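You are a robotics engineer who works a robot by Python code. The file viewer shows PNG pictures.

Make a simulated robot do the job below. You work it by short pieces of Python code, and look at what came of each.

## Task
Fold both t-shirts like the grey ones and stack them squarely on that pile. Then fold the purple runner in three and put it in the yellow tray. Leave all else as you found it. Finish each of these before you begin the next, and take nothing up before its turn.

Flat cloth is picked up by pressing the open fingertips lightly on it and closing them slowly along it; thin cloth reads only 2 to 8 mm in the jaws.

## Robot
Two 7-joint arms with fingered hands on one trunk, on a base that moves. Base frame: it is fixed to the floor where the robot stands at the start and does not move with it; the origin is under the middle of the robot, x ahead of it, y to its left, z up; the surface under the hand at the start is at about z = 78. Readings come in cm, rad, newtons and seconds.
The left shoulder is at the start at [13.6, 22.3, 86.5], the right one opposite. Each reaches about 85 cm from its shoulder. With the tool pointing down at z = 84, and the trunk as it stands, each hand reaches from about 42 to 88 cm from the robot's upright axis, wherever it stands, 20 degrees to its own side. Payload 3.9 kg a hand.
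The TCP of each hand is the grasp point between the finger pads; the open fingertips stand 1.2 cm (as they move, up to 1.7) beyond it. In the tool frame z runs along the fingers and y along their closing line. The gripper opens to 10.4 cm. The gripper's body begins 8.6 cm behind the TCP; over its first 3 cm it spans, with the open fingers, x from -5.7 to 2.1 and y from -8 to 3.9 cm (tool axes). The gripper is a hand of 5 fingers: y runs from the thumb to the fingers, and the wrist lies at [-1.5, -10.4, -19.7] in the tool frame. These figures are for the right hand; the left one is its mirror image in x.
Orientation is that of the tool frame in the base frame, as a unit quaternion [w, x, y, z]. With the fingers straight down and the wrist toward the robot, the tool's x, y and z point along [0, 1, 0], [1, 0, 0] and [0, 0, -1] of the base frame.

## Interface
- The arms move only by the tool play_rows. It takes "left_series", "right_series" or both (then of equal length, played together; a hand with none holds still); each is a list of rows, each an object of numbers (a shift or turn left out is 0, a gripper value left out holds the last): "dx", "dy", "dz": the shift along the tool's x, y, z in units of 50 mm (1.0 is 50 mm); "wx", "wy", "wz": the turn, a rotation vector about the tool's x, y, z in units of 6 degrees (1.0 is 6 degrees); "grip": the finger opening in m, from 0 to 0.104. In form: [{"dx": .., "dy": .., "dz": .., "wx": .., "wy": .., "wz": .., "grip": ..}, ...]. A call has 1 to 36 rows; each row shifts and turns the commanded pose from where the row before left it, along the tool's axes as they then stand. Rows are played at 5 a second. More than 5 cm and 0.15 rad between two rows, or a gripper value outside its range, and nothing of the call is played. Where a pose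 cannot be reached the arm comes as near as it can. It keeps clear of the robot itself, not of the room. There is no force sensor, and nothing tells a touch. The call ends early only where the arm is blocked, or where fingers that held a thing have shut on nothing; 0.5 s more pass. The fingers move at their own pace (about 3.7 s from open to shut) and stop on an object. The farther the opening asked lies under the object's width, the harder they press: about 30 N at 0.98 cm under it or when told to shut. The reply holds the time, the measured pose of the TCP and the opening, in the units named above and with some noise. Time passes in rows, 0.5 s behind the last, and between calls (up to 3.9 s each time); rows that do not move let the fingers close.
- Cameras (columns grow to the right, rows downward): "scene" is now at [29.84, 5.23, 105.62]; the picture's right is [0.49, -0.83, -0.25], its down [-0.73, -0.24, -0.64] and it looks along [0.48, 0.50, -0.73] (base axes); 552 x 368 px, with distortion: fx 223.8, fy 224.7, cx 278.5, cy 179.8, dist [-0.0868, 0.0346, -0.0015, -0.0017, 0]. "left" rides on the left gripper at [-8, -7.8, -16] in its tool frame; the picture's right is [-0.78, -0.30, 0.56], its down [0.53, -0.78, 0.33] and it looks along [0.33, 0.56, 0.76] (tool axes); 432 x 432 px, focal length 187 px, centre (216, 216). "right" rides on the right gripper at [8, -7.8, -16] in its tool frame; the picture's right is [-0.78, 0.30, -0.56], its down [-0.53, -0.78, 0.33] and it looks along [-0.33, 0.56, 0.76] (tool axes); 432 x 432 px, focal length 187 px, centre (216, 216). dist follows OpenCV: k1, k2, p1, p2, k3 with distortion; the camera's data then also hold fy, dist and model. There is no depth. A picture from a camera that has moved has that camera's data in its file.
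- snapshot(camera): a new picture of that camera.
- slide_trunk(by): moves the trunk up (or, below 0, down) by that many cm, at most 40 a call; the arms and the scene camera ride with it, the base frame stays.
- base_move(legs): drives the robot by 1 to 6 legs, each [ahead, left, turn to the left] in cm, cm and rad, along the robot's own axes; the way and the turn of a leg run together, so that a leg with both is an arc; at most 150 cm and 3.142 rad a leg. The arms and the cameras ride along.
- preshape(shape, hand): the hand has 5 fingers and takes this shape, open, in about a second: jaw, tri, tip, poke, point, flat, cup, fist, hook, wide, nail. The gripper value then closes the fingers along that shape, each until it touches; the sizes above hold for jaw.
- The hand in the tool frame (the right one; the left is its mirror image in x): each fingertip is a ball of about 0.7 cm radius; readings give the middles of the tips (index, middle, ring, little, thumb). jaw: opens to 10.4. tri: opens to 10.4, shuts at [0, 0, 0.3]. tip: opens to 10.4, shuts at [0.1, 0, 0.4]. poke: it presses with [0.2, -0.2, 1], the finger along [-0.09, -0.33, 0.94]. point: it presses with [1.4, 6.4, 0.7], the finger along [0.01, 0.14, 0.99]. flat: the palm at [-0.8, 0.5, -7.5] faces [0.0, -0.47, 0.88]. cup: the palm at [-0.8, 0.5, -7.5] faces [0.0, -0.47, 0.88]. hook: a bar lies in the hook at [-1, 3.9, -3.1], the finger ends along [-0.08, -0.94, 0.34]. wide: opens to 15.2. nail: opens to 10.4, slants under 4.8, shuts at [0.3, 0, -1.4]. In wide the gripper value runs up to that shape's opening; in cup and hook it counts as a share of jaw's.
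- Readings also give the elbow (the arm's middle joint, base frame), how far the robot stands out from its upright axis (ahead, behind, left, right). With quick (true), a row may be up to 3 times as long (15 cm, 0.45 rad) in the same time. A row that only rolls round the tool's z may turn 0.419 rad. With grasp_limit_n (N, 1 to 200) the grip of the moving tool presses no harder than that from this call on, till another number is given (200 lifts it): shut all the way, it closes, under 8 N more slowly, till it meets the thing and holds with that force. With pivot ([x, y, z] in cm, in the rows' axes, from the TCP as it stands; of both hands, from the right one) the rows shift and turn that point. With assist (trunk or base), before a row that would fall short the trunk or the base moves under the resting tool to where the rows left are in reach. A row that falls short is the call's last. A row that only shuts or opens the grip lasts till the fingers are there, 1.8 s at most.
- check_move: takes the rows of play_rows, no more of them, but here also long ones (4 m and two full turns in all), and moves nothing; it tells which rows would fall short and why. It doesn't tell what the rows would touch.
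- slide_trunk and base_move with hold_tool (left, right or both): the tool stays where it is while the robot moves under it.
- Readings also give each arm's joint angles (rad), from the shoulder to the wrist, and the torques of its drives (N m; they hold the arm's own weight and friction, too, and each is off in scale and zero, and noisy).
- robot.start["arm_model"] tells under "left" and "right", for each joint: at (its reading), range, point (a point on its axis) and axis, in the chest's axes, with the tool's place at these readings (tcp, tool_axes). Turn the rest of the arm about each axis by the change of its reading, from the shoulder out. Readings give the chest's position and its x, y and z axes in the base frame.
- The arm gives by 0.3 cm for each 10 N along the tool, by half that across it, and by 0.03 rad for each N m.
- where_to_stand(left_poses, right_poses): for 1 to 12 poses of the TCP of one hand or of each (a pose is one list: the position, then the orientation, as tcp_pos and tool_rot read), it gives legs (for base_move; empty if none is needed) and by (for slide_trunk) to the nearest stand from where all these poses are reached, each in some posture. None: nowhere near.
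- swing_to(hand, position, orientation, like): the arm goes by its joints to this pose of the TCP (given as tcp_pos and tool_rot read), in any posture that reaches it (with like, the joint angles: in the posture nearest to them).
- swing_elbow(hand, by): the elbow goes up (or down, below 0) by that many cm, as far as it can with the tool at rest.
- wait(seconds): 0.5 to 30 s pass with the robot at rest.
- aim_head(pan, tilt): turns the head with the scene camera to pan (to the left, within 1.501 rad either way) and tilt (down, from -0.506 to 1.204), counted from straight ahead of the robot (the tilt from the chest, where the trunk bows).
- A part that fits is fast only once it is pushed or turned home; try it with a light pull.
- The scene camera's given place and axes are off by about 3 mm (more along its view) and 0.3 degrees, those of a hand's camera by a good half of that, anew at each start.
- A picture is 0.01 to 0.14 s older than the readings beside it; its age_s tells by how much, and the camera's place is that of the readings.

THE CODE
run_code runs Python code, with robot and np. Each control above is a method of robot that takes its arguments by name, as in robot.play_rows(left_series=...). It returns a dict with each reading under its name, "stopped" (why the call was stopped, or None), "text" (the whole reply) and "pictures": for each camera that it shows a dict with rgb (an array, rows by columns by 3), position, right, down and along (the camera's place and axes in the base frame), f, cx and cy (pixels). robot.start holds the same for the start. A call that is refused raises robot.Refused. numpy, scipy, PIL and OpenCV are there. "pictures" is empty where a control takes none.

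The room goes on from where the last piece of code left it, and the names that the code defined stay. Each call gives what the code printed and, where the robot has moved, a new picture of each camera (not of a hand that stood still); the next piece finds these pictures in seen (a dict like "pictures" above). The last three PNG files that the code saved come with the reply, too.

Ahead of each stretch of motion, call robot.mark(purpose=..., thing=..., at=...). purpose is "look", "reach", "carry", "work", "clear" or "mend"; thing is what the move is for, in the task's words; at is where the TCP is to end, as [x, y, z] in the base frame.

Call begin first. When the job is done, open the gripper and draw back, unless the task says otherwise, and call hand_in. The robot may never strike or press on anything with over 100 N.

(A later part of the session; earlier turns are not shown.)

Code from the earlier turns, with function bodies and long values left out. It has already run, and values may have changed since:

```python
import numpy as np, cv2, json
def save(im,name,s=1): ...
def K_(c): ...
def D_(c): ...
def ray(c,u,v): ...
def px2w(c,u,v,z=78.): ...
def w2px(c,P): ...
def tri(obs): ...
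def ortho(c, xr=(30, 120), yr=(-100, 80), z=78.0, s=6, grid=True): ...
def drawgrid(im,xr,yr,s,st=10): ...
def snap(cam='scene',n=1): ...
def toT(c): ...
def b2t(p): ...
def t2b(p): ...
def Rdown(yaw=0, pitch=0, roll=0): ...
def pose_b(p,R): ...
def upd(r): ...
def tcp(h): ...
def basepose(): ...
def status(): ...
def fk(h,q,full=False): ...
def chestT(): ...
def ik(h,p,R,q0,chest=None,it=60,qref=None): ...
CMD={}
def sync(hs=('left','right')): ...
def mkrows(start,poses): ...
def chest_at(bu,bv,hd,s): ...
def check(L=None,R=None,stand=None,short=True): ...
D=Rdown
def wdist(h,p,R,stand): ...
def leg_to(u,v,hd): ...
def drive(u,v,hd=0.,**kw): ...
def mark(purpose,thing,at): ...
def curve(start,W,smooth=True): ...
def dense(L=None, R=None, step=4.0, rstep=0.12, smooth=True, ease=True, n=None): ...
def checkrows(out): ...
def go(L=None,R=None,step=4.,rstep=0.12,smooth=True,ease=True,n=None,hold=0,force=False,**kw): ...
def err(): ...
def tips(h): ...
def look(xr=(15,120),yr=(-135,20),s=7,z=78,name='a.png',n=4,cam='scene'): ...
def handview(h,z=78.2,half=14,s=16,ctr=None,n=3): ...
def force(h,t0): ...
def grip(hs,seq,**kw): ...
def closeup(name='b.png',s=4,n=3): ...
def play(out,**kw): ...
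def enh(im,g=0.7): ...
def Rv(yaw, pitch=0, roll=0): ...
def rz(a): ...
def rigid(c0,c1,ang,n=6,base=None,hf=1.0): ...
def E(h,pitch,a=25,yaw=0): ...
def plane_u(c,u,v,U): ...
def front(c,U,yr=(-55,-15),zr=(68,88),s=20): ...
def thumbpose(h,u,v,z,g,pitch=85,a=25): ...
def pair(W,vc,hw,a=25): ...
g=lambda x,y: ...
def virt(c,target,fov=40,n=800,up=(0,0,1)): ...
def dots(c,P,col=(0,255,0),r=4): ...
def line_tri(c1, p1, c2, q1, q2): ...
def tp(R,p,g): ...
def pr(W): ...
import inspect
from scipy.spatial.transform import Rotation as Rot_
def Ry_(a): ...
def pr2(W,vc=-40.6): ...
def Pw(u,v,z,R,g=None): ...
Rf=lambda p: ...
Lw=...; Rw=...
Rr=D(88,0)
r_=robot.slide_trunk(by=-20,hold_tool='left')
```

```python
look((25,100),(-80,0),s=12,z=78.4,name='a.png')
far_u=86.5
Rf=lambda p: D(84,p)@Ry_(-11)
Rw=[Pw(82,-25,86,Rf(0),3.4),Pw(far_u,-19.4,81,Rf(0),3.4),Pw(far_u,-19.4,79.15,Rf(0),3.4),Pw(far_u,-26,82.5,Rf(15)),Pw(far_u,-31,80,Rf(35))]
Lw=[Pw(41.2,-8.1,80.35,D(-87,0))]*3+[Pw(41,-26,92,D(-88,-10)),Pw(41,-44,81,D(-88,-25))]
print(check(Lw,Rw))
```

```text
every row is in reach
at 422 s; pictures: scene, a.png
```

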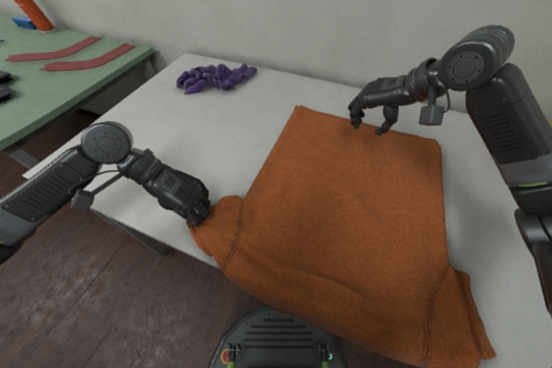

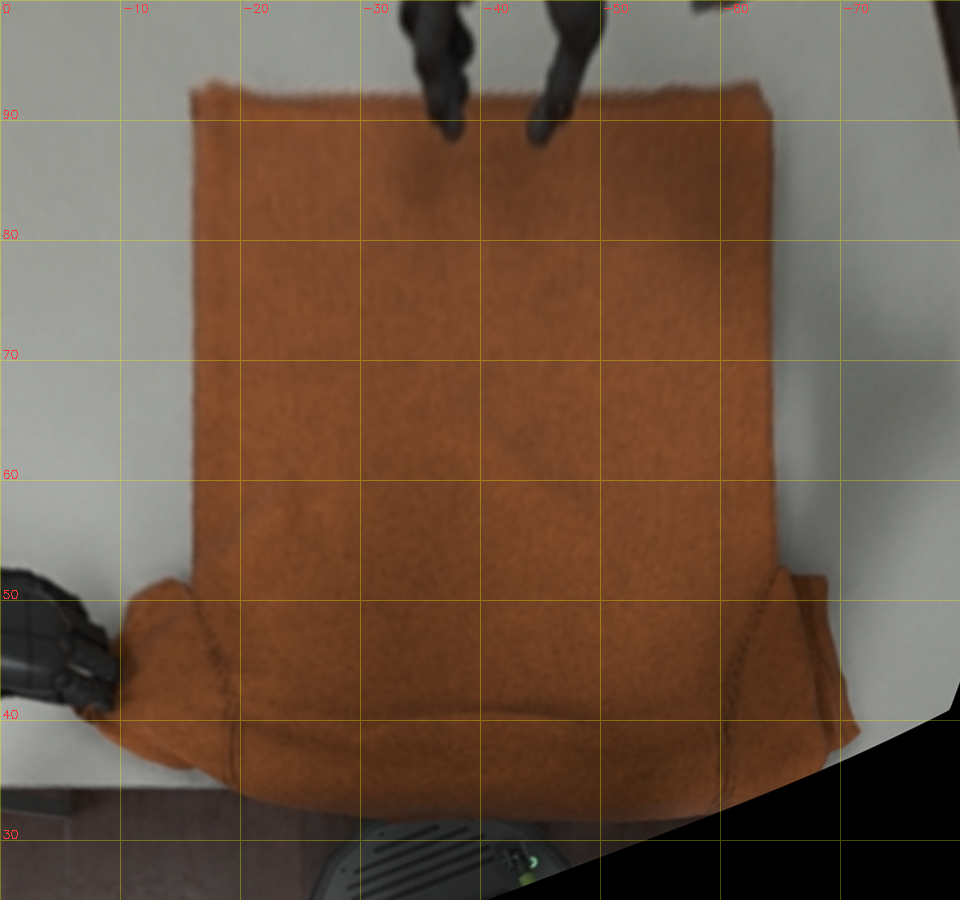

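```python
VC=-40.2
def pinch(specs,limit=14,fixed='thumb',share=1.0):
    # specs: {hand:(pos,R,g)}; closes in 0.5 cm steps, keeping one side of the hand still on the cloth
    W={}
    n=max(int(np.ceil((g-1.3)/0.5)) for (_,_,g) in specs.values())
    for h,(p,R,g) in specs.items():
        fx=fixed[h] if isinstance(fixed,dict) else fixed
        sg={'thumb':-1,'fingers':1,None:0}[fx]*share
        y=R[:,1].copy(); y[2]=0; y/=np.linalg.norm(y)
        gs=list(np.linspace(g,1.3,n+1)[1:])
        W[h]=[(p+sg*y*(g-x)/2,R,x) for x in gs]
    go(W.get('left'),W.get('right'),n=n,ease=False,smooth=False,grasp_limit_n=limit)
    grip(tuple(specs.keys()),[0,0],grasp_limit_n=limit)
go(None,Rw[:2],step=4.0)
go(None,[Rw[2]],step=0.8)
err()
pinch({'right':(Rw[2][0],Rf(0),3.4)},fixed='thumb',share=0.8)
status()
r=toT(snap('right',3)); save(enh(r['rgb'][130:340,90:300]),'b.png',4)
look((25,100),(-80,0),s=12,z=78.4,name='a.png')
```

```text
left meas [41.2  -8.08 80.32] meas-cmd [-0.06  0.07 -0.03] rot 0.003 grip 0.59
right meas [ 86.33 -19.3   79.34] meas-cmd [-0.17  0.1   0.19] rot 0.005 grip 3.5
t 429.0 stopped None base [ 14.375 -40.07    0.38 ] chest [ 15.7 -39.5 107.1] bow 8.6 trunk [-18.8, 20.3] out [80.0, 42.0, 57.0, 28.0] head [-0.002, 0.798]
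left [41.23 -8.12 80.33] z [-0. -0. -1.] y [ 0.05 -1.    0.  ] grip 0.59 elbow [14. 12. 93.] q [ 0.89  0.98 -0.74  2.    1.79 -1.51 -1.05]
right [ 86.41 -20.08  79.31] z [ 0.19 -0.02 -0.98] y [0.1  0.99 0.  ] grip 0.84 elbow [ 58. -46. 103.] q [ 1.64  0.04 -1.85  0.3   2.29 -0.88 -1.1 ]
at 429 s; pictures: scene, right, b.png, a.png
```

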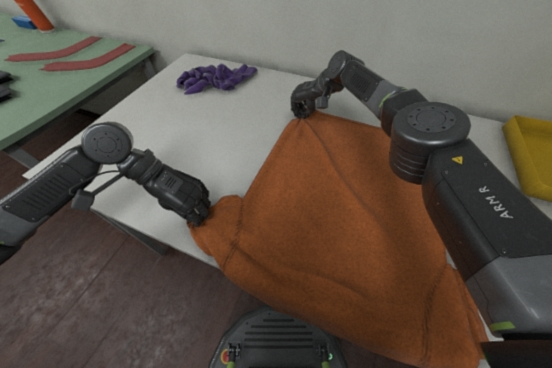

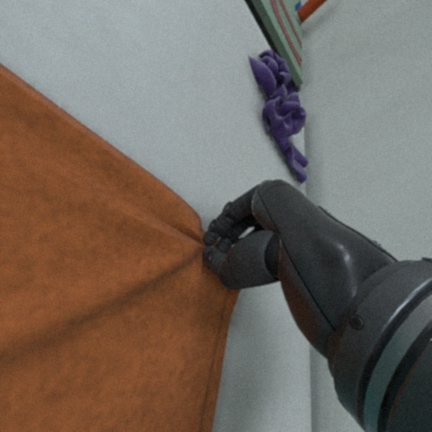

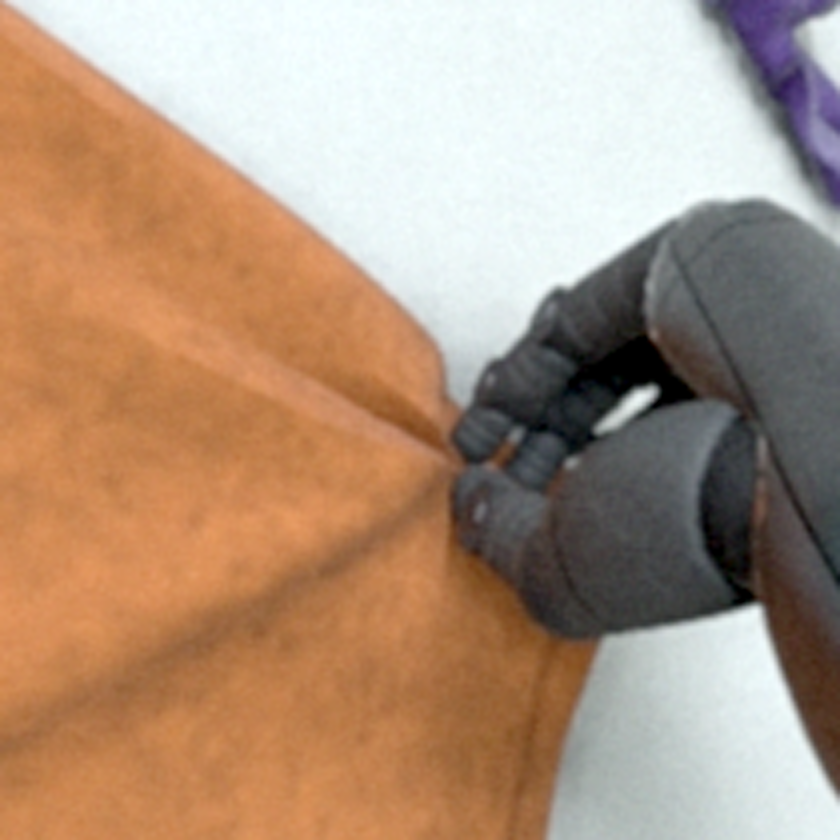

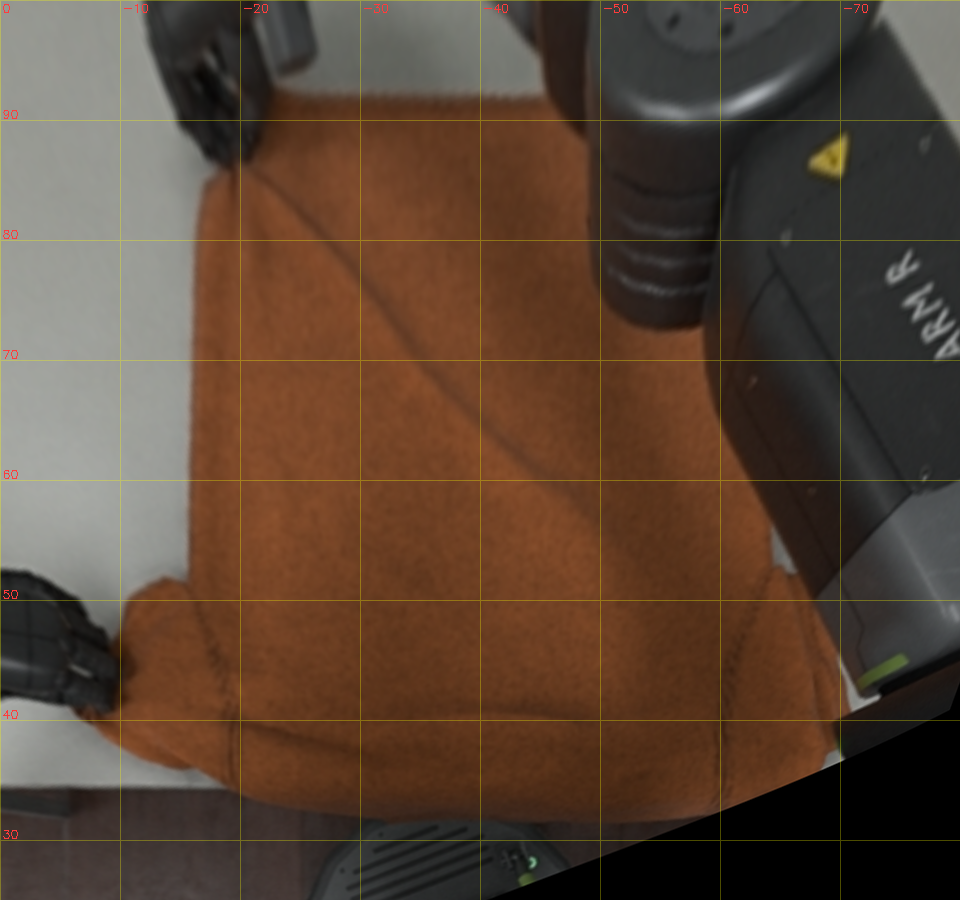

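```python
def arc(p0,v1,z1,hgt,Rfun,n=10,u1=None,th0=0,th1=180):
    W=[]
    u1=p0[0] if u1 is None else u1
    for th in np.linspace(th0,th1,n+1)[1:]:
        s=(1-np.cos(np.radians(th)))/2
        W.append((np.array([p0[0]+(u1-p0[0])*s,p0[1]+(v1-p0[1])*s,p0[2]+(z1-p0[2])*s+hgt*np.sin(np.radians(th))]),Rfun(th/180)))
    return W
mark('work','orange t-shirt',(41.3,-42,82))
pl=CMD['left'][0].copy(); pr_=CMD['right'][0].copy()
Lw=arc(pl,-41.0,83.0,11.5,lambda t:D(-87,-25*t))
Rw=arc(pr_,-29.3,81.0,3.6,lambda t:Rf(32*t))
go(Lw,Rw,step=2.8)
status()
look((25,100),(-80,0),s=12,z=78.8,name='a.png')
l=toT(snap('left',3)); r=toT(snap('right',3))
save(enh(np.concatenate([l['rgb'],r['rgb']],1)),'b.png',2)
```

```text
t 434.4 stopped None base [ 14.375 -40.07    0.38 ] chest [ 15.8 -39.7 107.1] bow 8.6 trunk [-18.8, 20.3] out [75.0, 42.0, 28.0, 47.0] head [-0.002, 0.798]
left [ 41.32 -40.93  83.06] z [-0.02  0.42 -0.91] y [ 0.04 -0.91 -0.42] grip 0.59 elbow [ 43.  -9. 103.] q [ 1.6  -0.06 -1.53  1.96  1.46 -1.45  0.12]
right [ 86.37 -29.35  80.91] z [ 0.24  0.49 -0.83] y [0.09 0.84 0.53] grip 0.32 elbow [ 58. -66.  97.] q [ 1.34  0.64 -1.31  1.    2.44 -0.61 -1.46]
at 434 s; pictures: scene, right, left, a.png, b.png
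```

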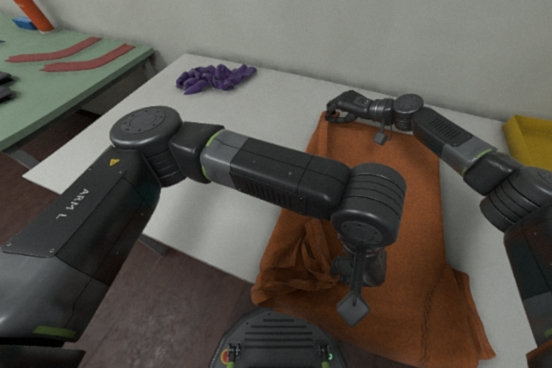

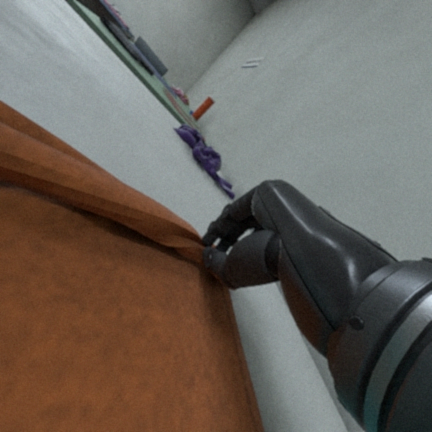

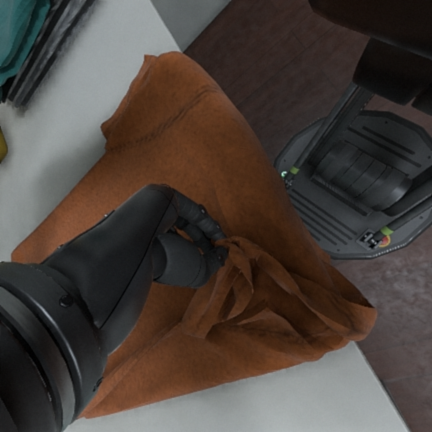

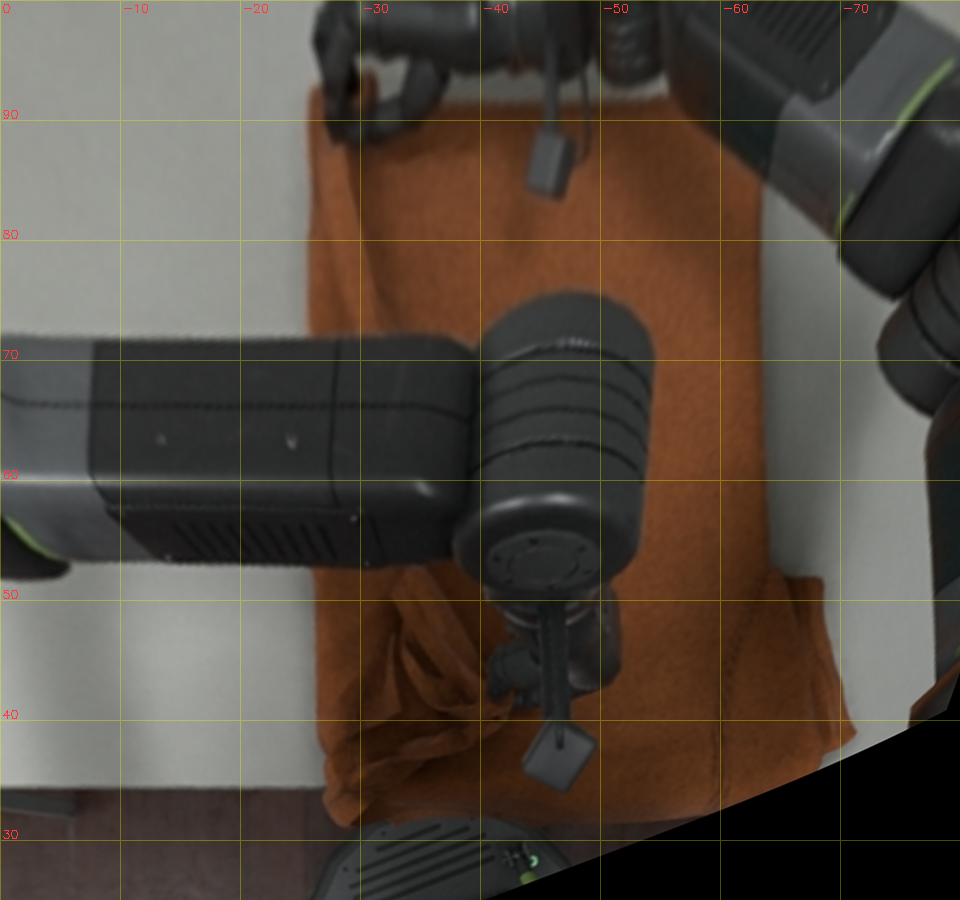

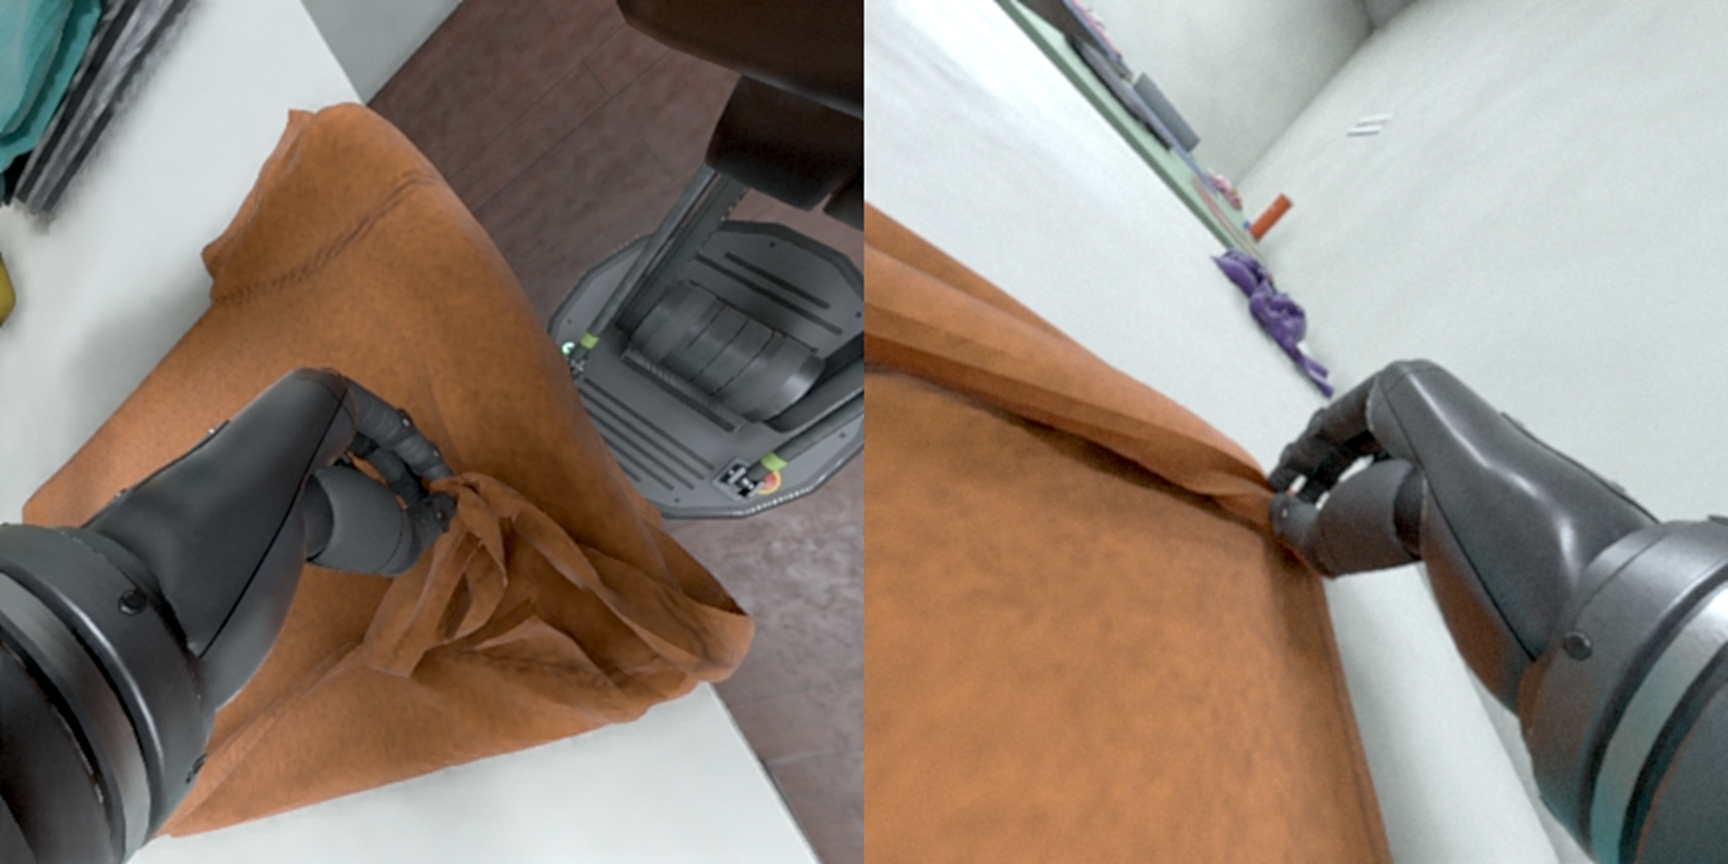

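```python
status()
l=toT(snap('left',4)); c=toT(snap('scene',4))
save(enh(l['rgb'][210:420,130:400]),'a.png',5)
save(enh(c['rgb'][200:340,230:400]),'b.png',7)
save(enh(np.array(ortho(l,(26,70),(-50,-18),79.3,22))),'c.png')
```

```text
t 434.4 stopped None base [ 14.375 -40.07    0.38 ] chest [ 15.8 -39.7 107.1] bow 8.6 trunk [-18.8, 20.3] out [75.0, 42.0, 28.0, 47.0] head [-0.002, 0.798]
left [ 41.32 -40.93  83.06] z [-0.02  0.42 -0.91] y [ 0.04 -0.91 -0.42] grip 0.59 elbow [ 43.  -9. 103.] q [ 1.6  -0.06 -1.53  1.96  1.46 -1.45  0.12]
right [ 86.37 -29.35  80.91] z [ 0.24  0.49 -0.83] y [0.09 0.84 0.53] grip 0.32 elbow [ 58. -66.  97.] q [ 1.34  0.64 -1.31  1.    2.44 -0.61 -1.46]
at 434 s; pictures: a.png, b.png, c.png
```

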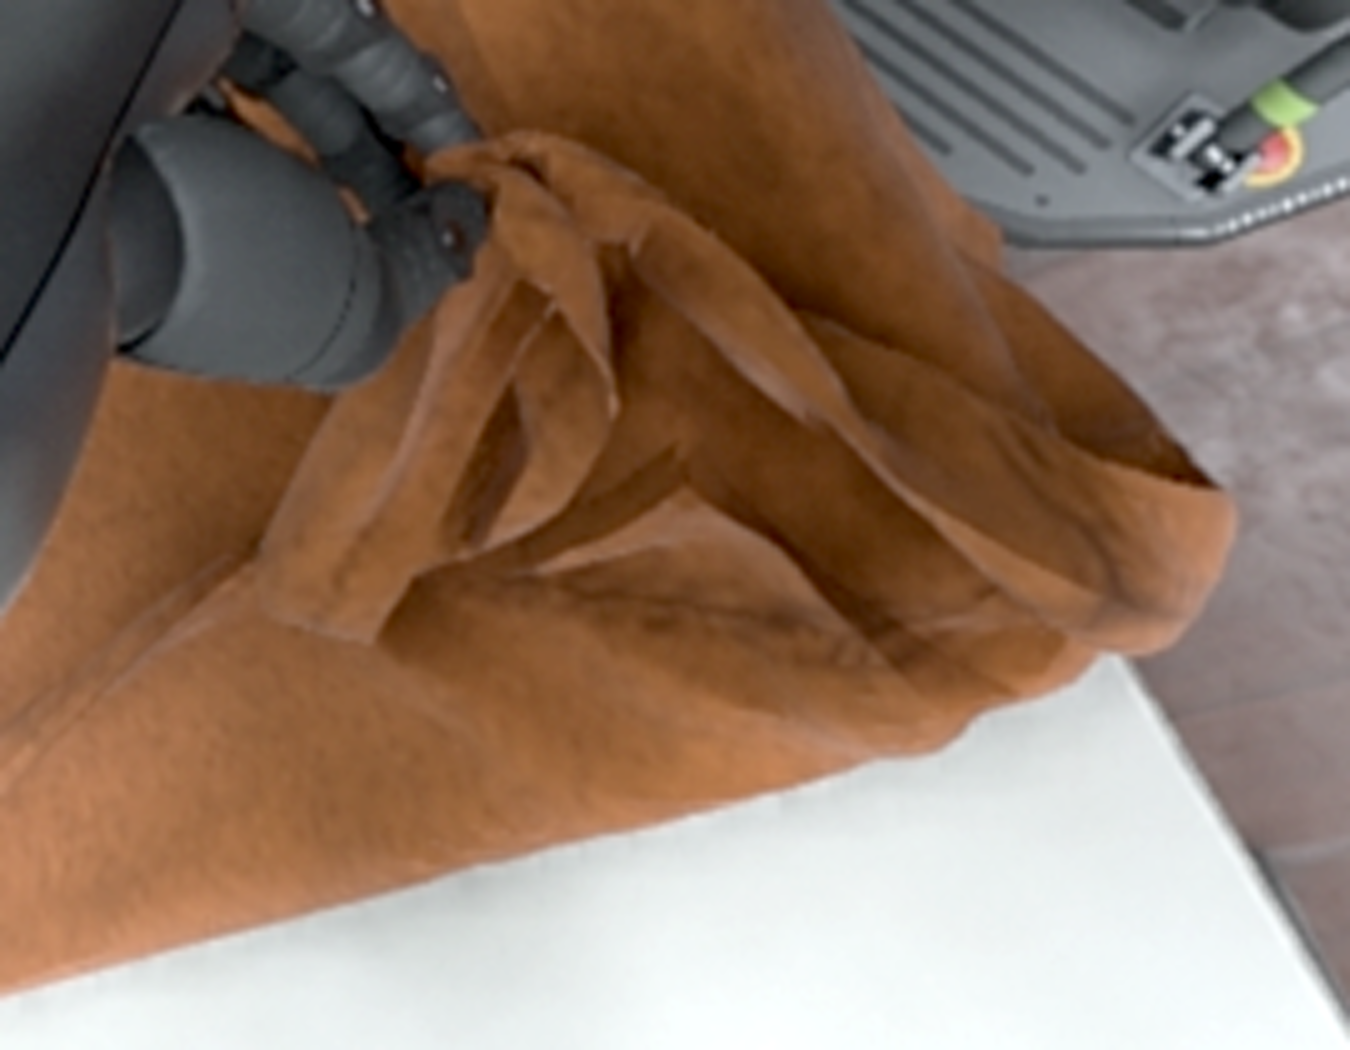

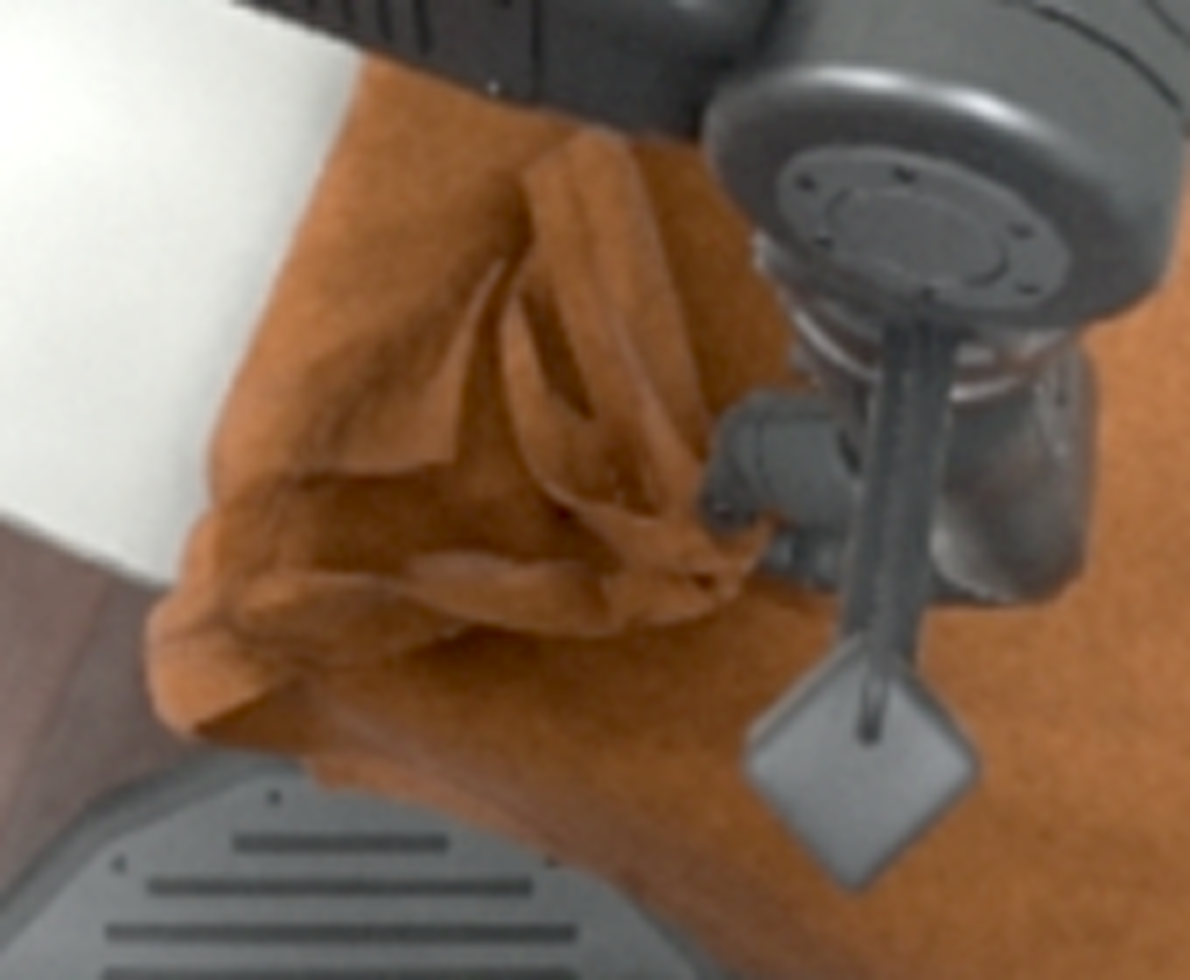

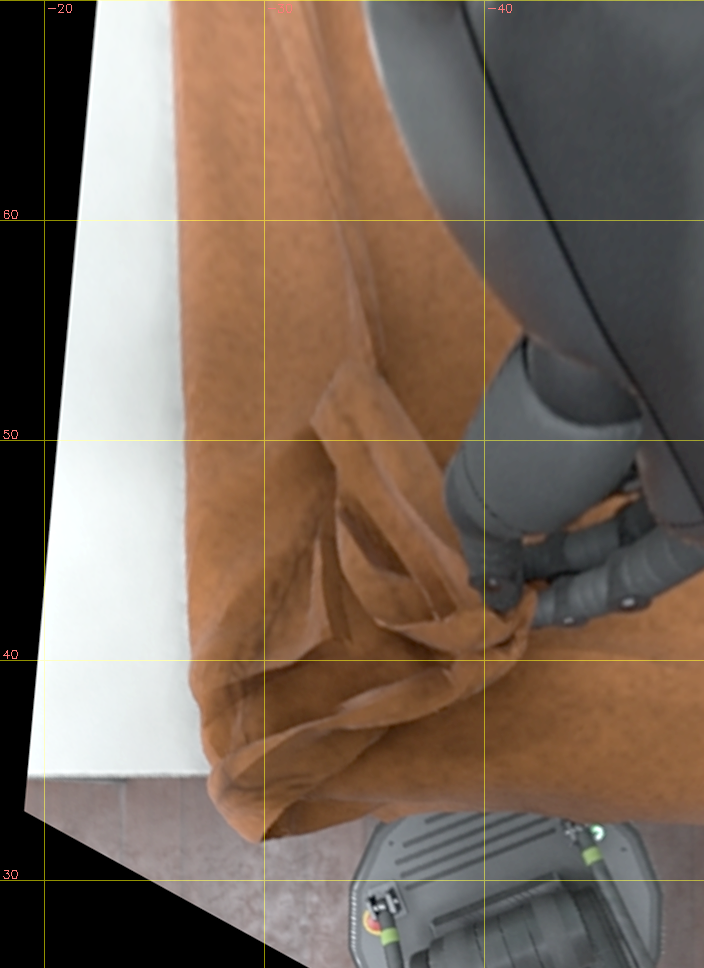

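```python
Lw=[Pw(42.6,-42.6,82.8,D(-80,-33)),Pw(44.0,-44.0,82.0,D(-74,-42))]
Rw=[Pw(86.5,-29.7,80.7,Rf(38)),Pw(86.5,-30.0,80.5,Rf(42))]
print(check(Lw,Rw))
go(Lw,Rw,step=1.2)
status()
l=toT(snap('left',4)); c=toT(snap('scene',4)); r=toT(snap('right',3))
save(enh(l['rgb'][170:432,130:432]),'a.png',4)
save(enh(c['rgb'][80:360,210:520]),'b.png',4)
save(enh(np.array(ortho(l,(26,70),(-50,-18),79.3,22))),'c.png')
```

```text
every row is in reach
t 435.9 stopped None base [ 14.375 -40.07    0.38 ] chest [ 15.8 -39.8 107.1] bow 8.6 trunk [-18.8, 20.3] out [75.0, 42.0, 29.0, 47.0] head [-0.002, 0.798]
left [ 43.97 -43.94  82.08] z [-0.18  0.64 -0.74] y [ 0.21 -0.72 -0.67] grip 0.59 elbow [ 44. -18. 105.] q [ 1.66 -0.34 -1.61  1.57  1.53 -1.63  0.25]
right [ 86.48 -29.97  80.46] z [ 0.26  0.63 -0.73] y [0.08 0.74 0.67] grip 0.32 elbow [ 56. -66.  92.] q [ 1.14  0.6  -0.99  0.94  2.47 -0.7  -1.65]
at 436 s; pictures: scene, right, left, a.png, b.png, c.png
```

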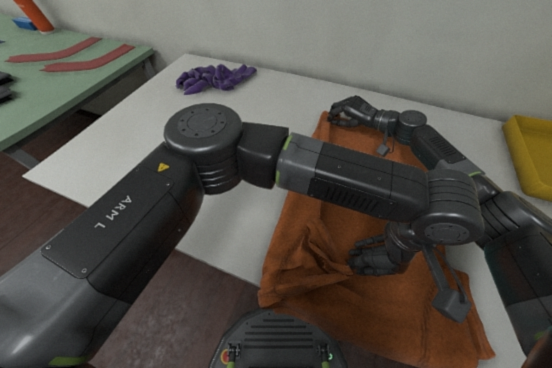

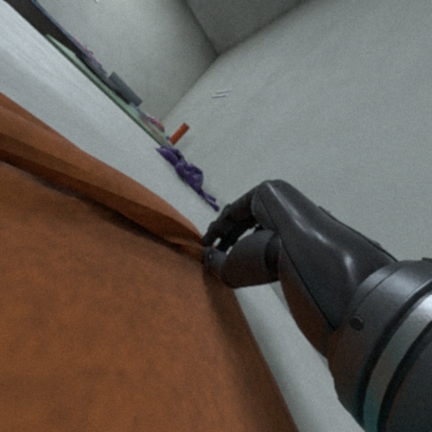

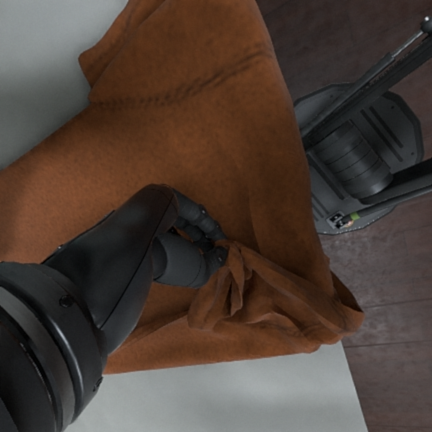

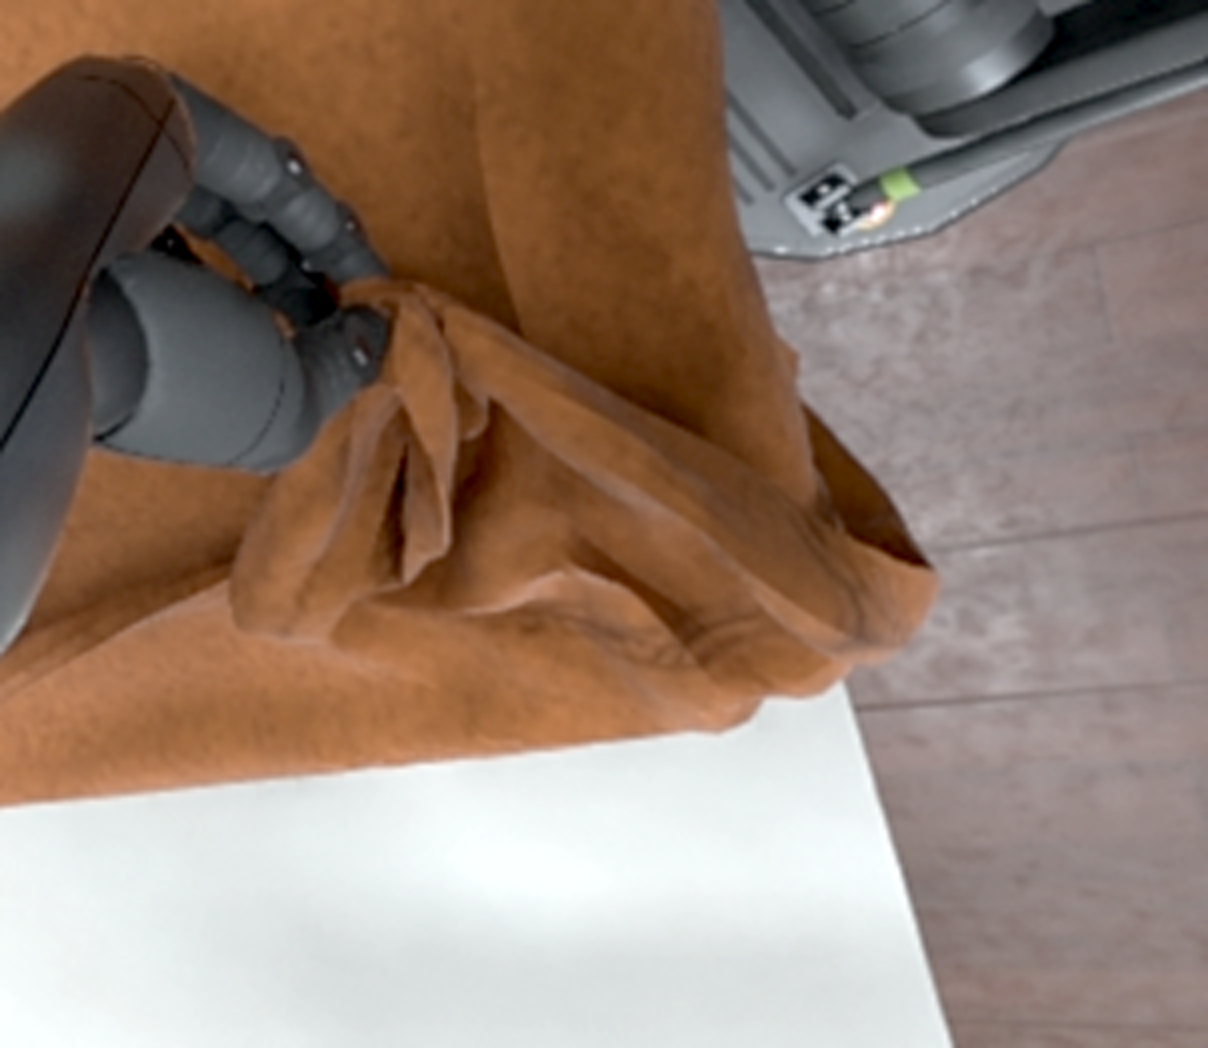

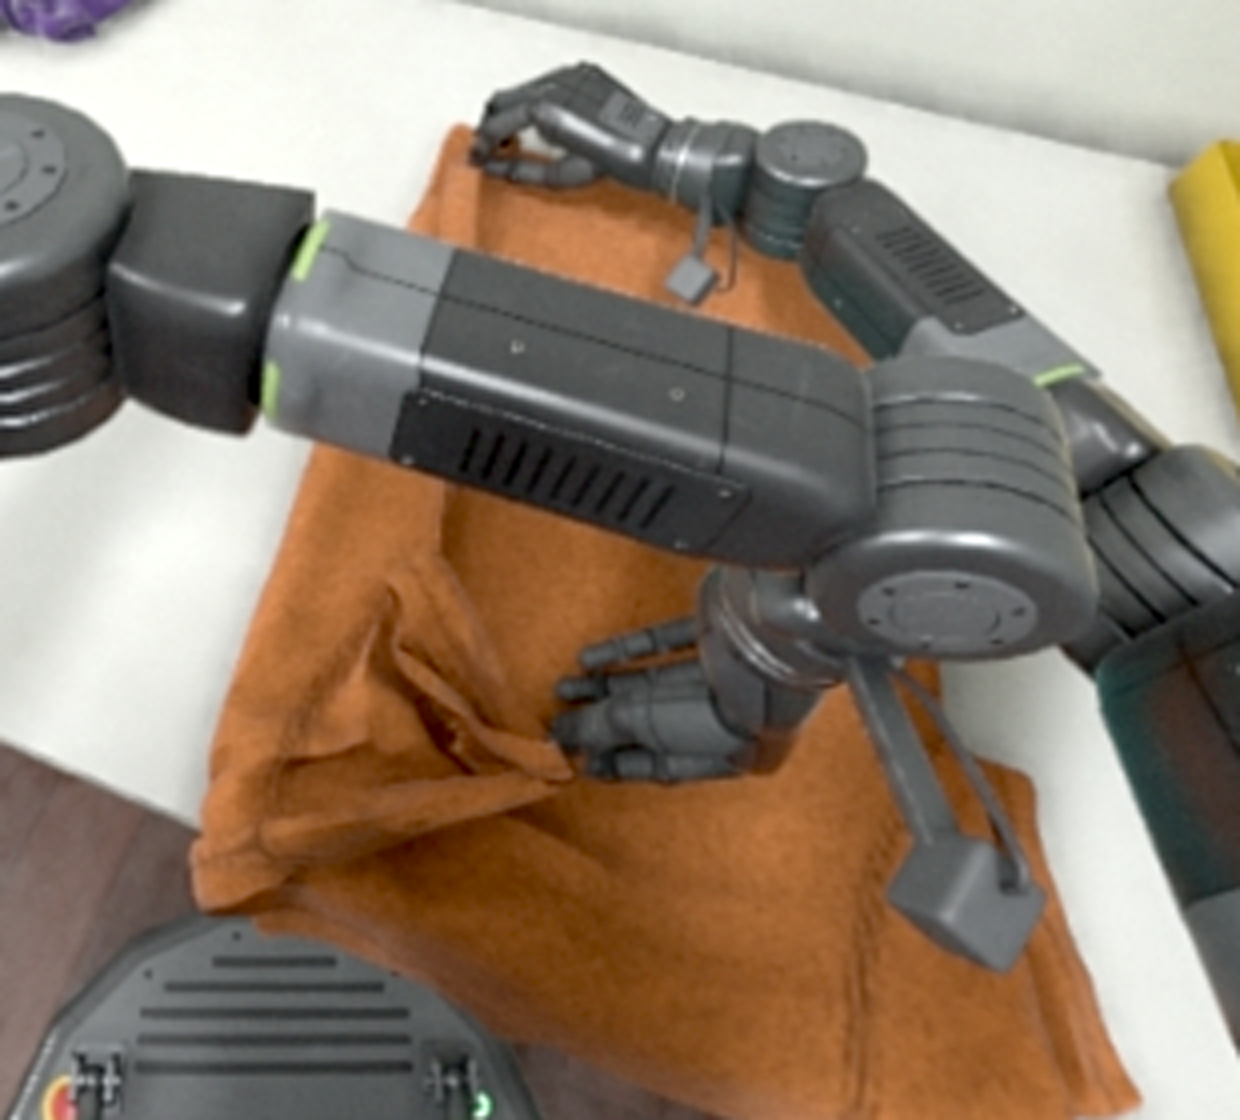

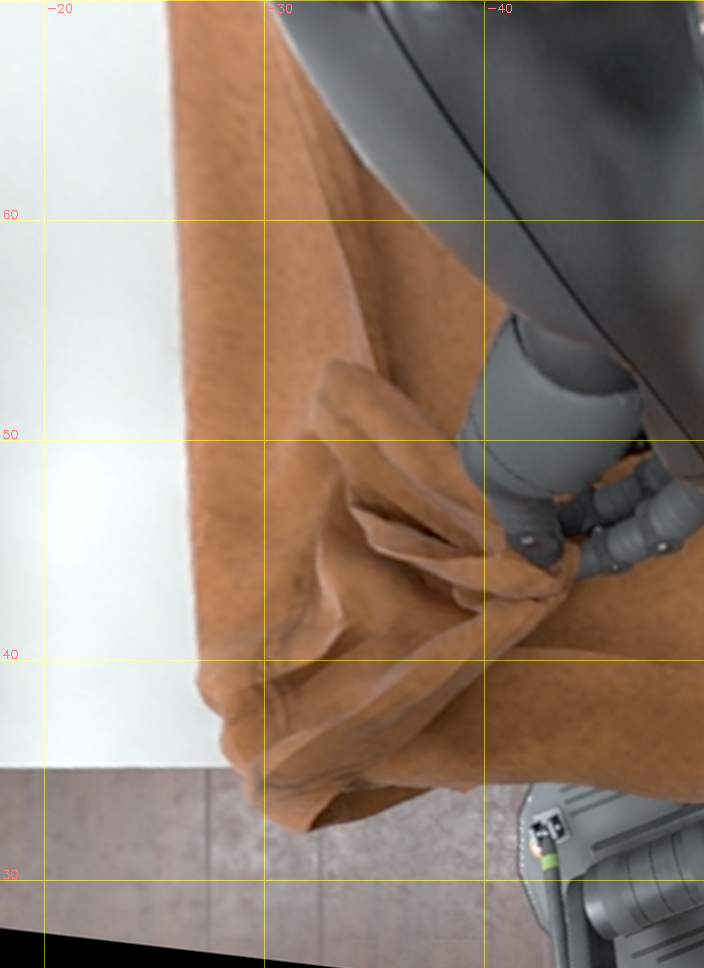

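```python
RLe=D(-74,-42); RRe=Rf(42)
go([Pw(43.2,-42.6,80.9,RLe)],None,step=1.0)
mark('clear','orange t-shirt',(46,-40,95))
pl=CMD['left'][0].copy(); pr_=CMD['right'][0].copy()
gs=[1.2,1.8,2.4,3.0]
go([(pl-RLe[:,1]*(g-0.6)/2,RLe,g) for g in gs],[(pr_+RRe[:,1]*(g-0.4)/2,RRe,g) for g in gs],n=4,ease=False,smooth=False,hold=1)
pl=CMD['left'][0].copy(); pr_=CMD['right'][0].copy()
Lw=[(pl-RLe[:,2]*4,RLe,3.2),Pw(48,-42,90,D(-70,-20),3.4),Pw(54,-30,94,D(-62,0),3.4)]
Rw=[(pr_-RRe[:,2]*4,RRe,3.2),Pw(82,-42,90,Rf(20),3.4),Pw(72,-56,95,D(55,5),3.4)]
print(check(Lw,Rw))
go(Lw,Rw,step=4)
status()
look((25,100),(-80,0),s=12,z=78.8,name='a.png')
l=toT(snap('left',3)); r=toT(snap('right',3))
save(enh(np.concatenate([l['rgb'],r['rgb']],1)),'b.png',2)
```

```text
every row is in reach
t 441.7 stopped None base [ 14.375 -40.07    0.38 ] chest [ 15.8 -39.8 107.1] bow 8.6 trunk [-18.8, 20.3] out [54.0, 42.0, 41.0, 61.0] head [-0.002, 0.798]
left [ 54.06 -29.97  94.06] z [-0. -0. -1.] y [ 0.47 -0.88  0.  ] grip 3.22 elbow [ 35.   5. 107.] q [ 1.7   0.44 -1.32  1.9   1.64 -1.16  0.01]
right [ 71.97 -56.07  94.92] z [ 0.05  0.07 -1.  ] y [0.57 0.82 0.09] grip 3.39 elbow [ 44. -87. 107.] q [ 1.75  1.46 -1.36  1.89  1.76 -1.07 -0.16]
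at 442 s; pictures: scene, right, left, a.png, b.png
```

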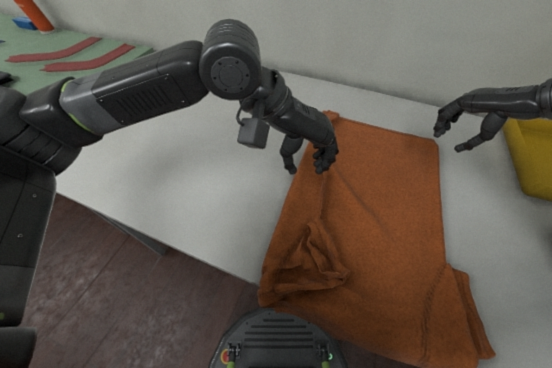

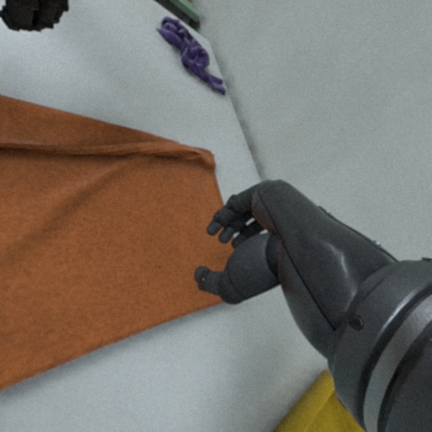

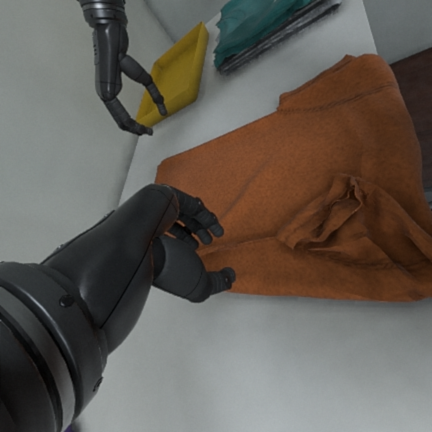

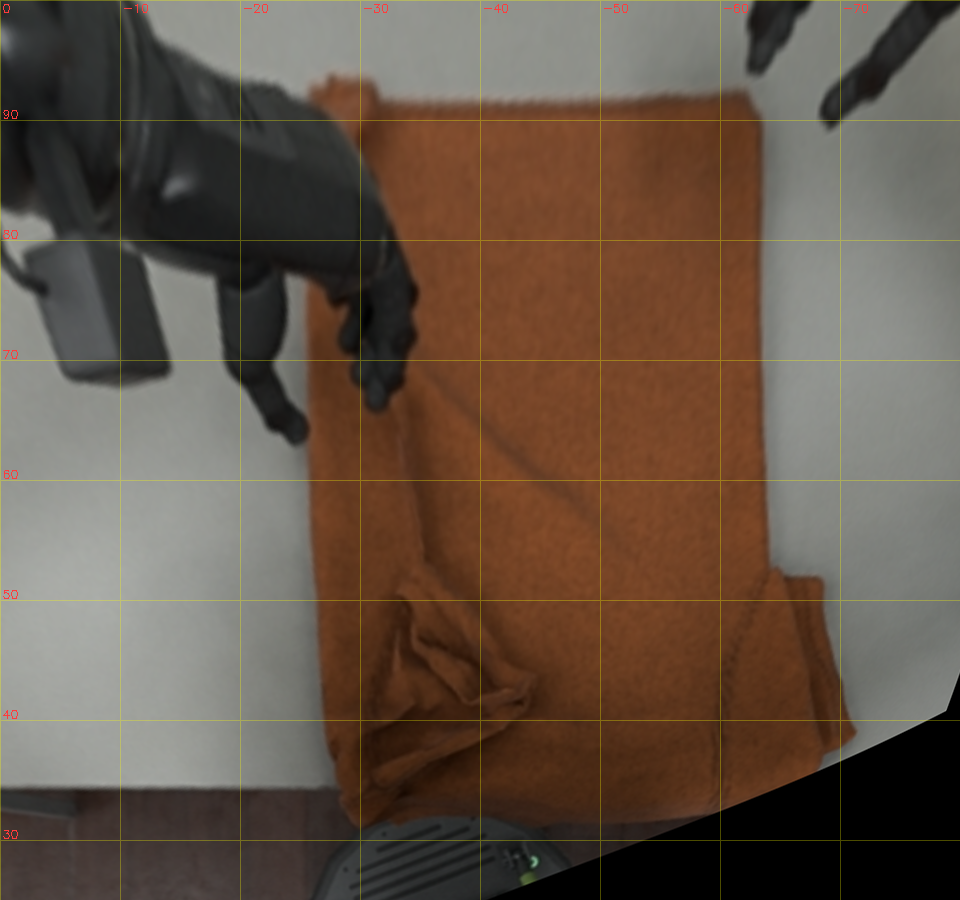

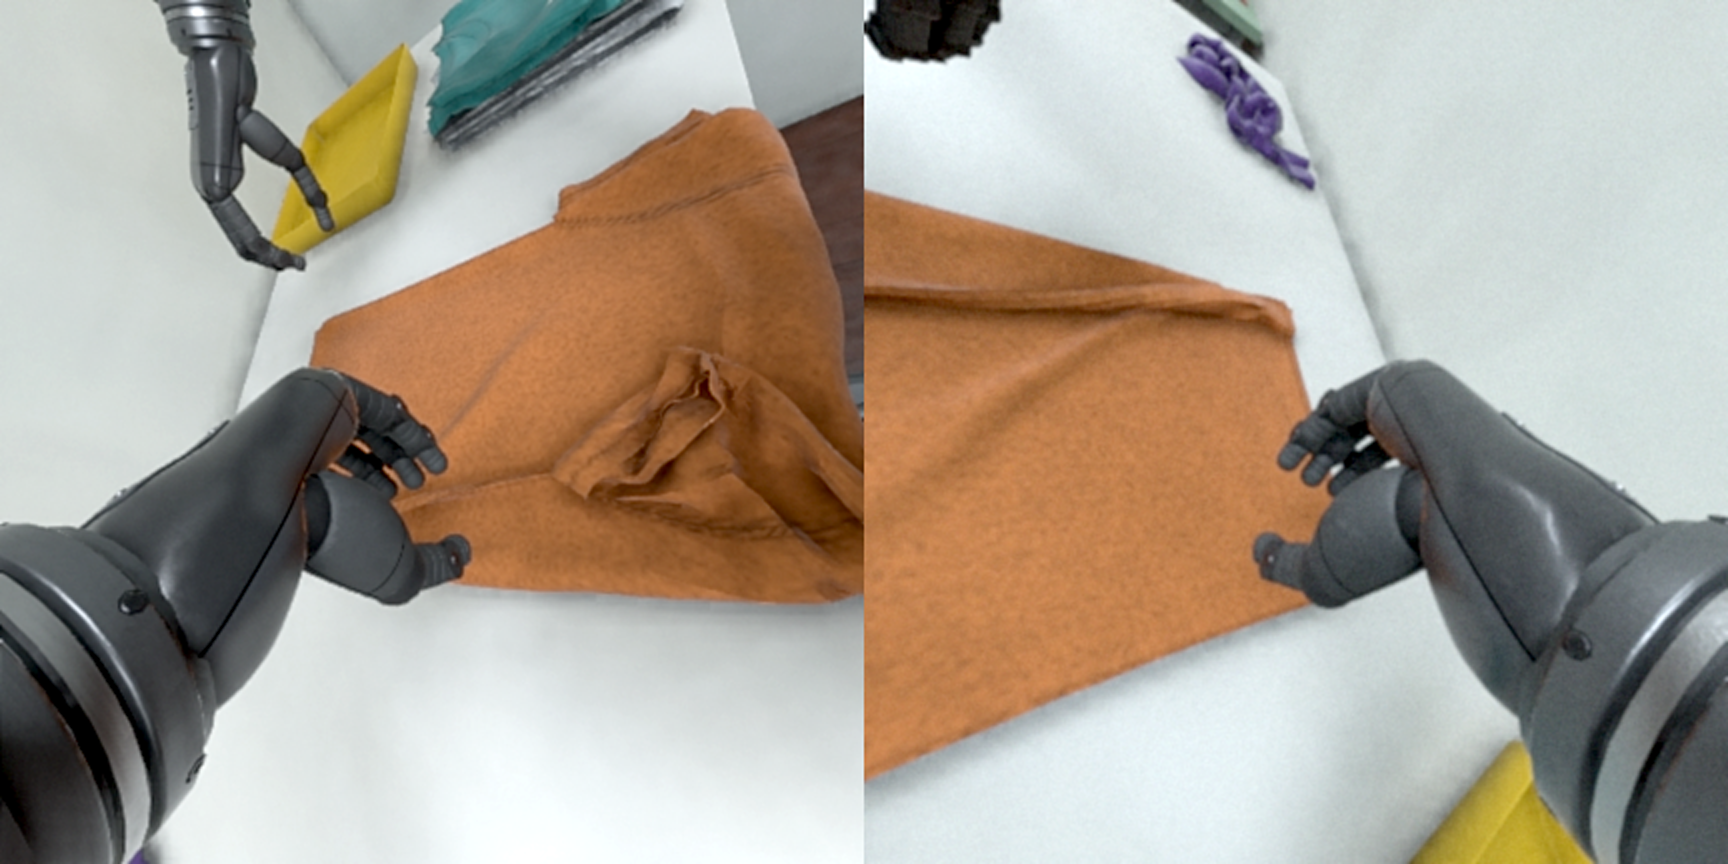

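```python
def Ff(ro,yaw=-18,p=10): return Rot_.from_euler('x',ro,degrees=True).as_matrix()@D(yaw,p)   # ro about u axis
def Fn(ro,yaw=12,p=0): return Rot_.from_euler('x',ro,degrees=True).as_matrix()@D(yaw,p)
print(np.round(Ff(-40)[:,2],2))
for fu in (85,):
  Lw=[Pw(fu,-61.8,79.15,Ff(0)),Pw(fu,-54,86,Ff(-30)),Pw(fu,-45.5,80.5,Ff(-55))]
  Rw=[Pw(43,-69,79.15,Fn(0)),Pw(44,-72,84,Fn(0)),Pw(44,-54,92,Fn(-15)),Pw(44,-35,81.5,Fn(-35,25))]
  Lw=[Lw[0]]+Lw
  for st in [(14.4,-40,-22,18.8),(14.4,-43,-22,18.8),(15,-45,-15,18.8),(15,-42,-30,18.8),(14.4,-40,-30,18.8)]:
        s_=check(Lw,Rw,stand=(st[0],st[1],np.radians(st[2]),st[3]))
        print(fu,st,s_[:260])
```

```text
[ 0.17 -0.67 -0.72]
85 (14.4, -40, -22, 18.8) right hand would fall short: row 3, 4 (row 3: joint 4 at its end (1 is at the shoulder); short by 14.8 cm and 0.192 rad; the last pose is in reach with the trunk moved by 10.0 cm; with assist the robot looks for a place from which
85 (14.4, -43, -22, 18.8) right hand would fall short: row 3, 4 (row 3: joint 4 at its end (1 is at the shoulder); short by 17.3 cm and 0.227 rad; no clear posture reaches the last pose from here; it does with the base -7.1 cm ahead and 7.1 to the left; it
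85 (15, -45, -15, 18.8) right hand would fall short: row 1, 2, 3, 4 (row 1: joint 4 at its end (1 is at the shoulder); short by 7.7 cm and 0.035 rad; no clear posture reaches the last pose from here; it does with the base -7.1 cm ahead and 7.1 to the lef
85 (15, -42, -30, 18.8) right hand would fall short: row 4 (row 4: the arm would meet the robot's body; short by 11.9 cm and 0.244 rad; no clear posture reaches the last pose from here; it does with the base 0.0 cm ahead and 10.0 to the left and the trun
85 (14.4, -40, -30, 18.8) right hand would fall short: row 4 (row 4: the arm would meet the robot's body; short by 8.3 cm and 0.157 rad; no clear posture reaches the last pose from here; it does with the base -7.1 cm ahead and 7.1 to the left; it does with
at 442 s; pictures: scene
```

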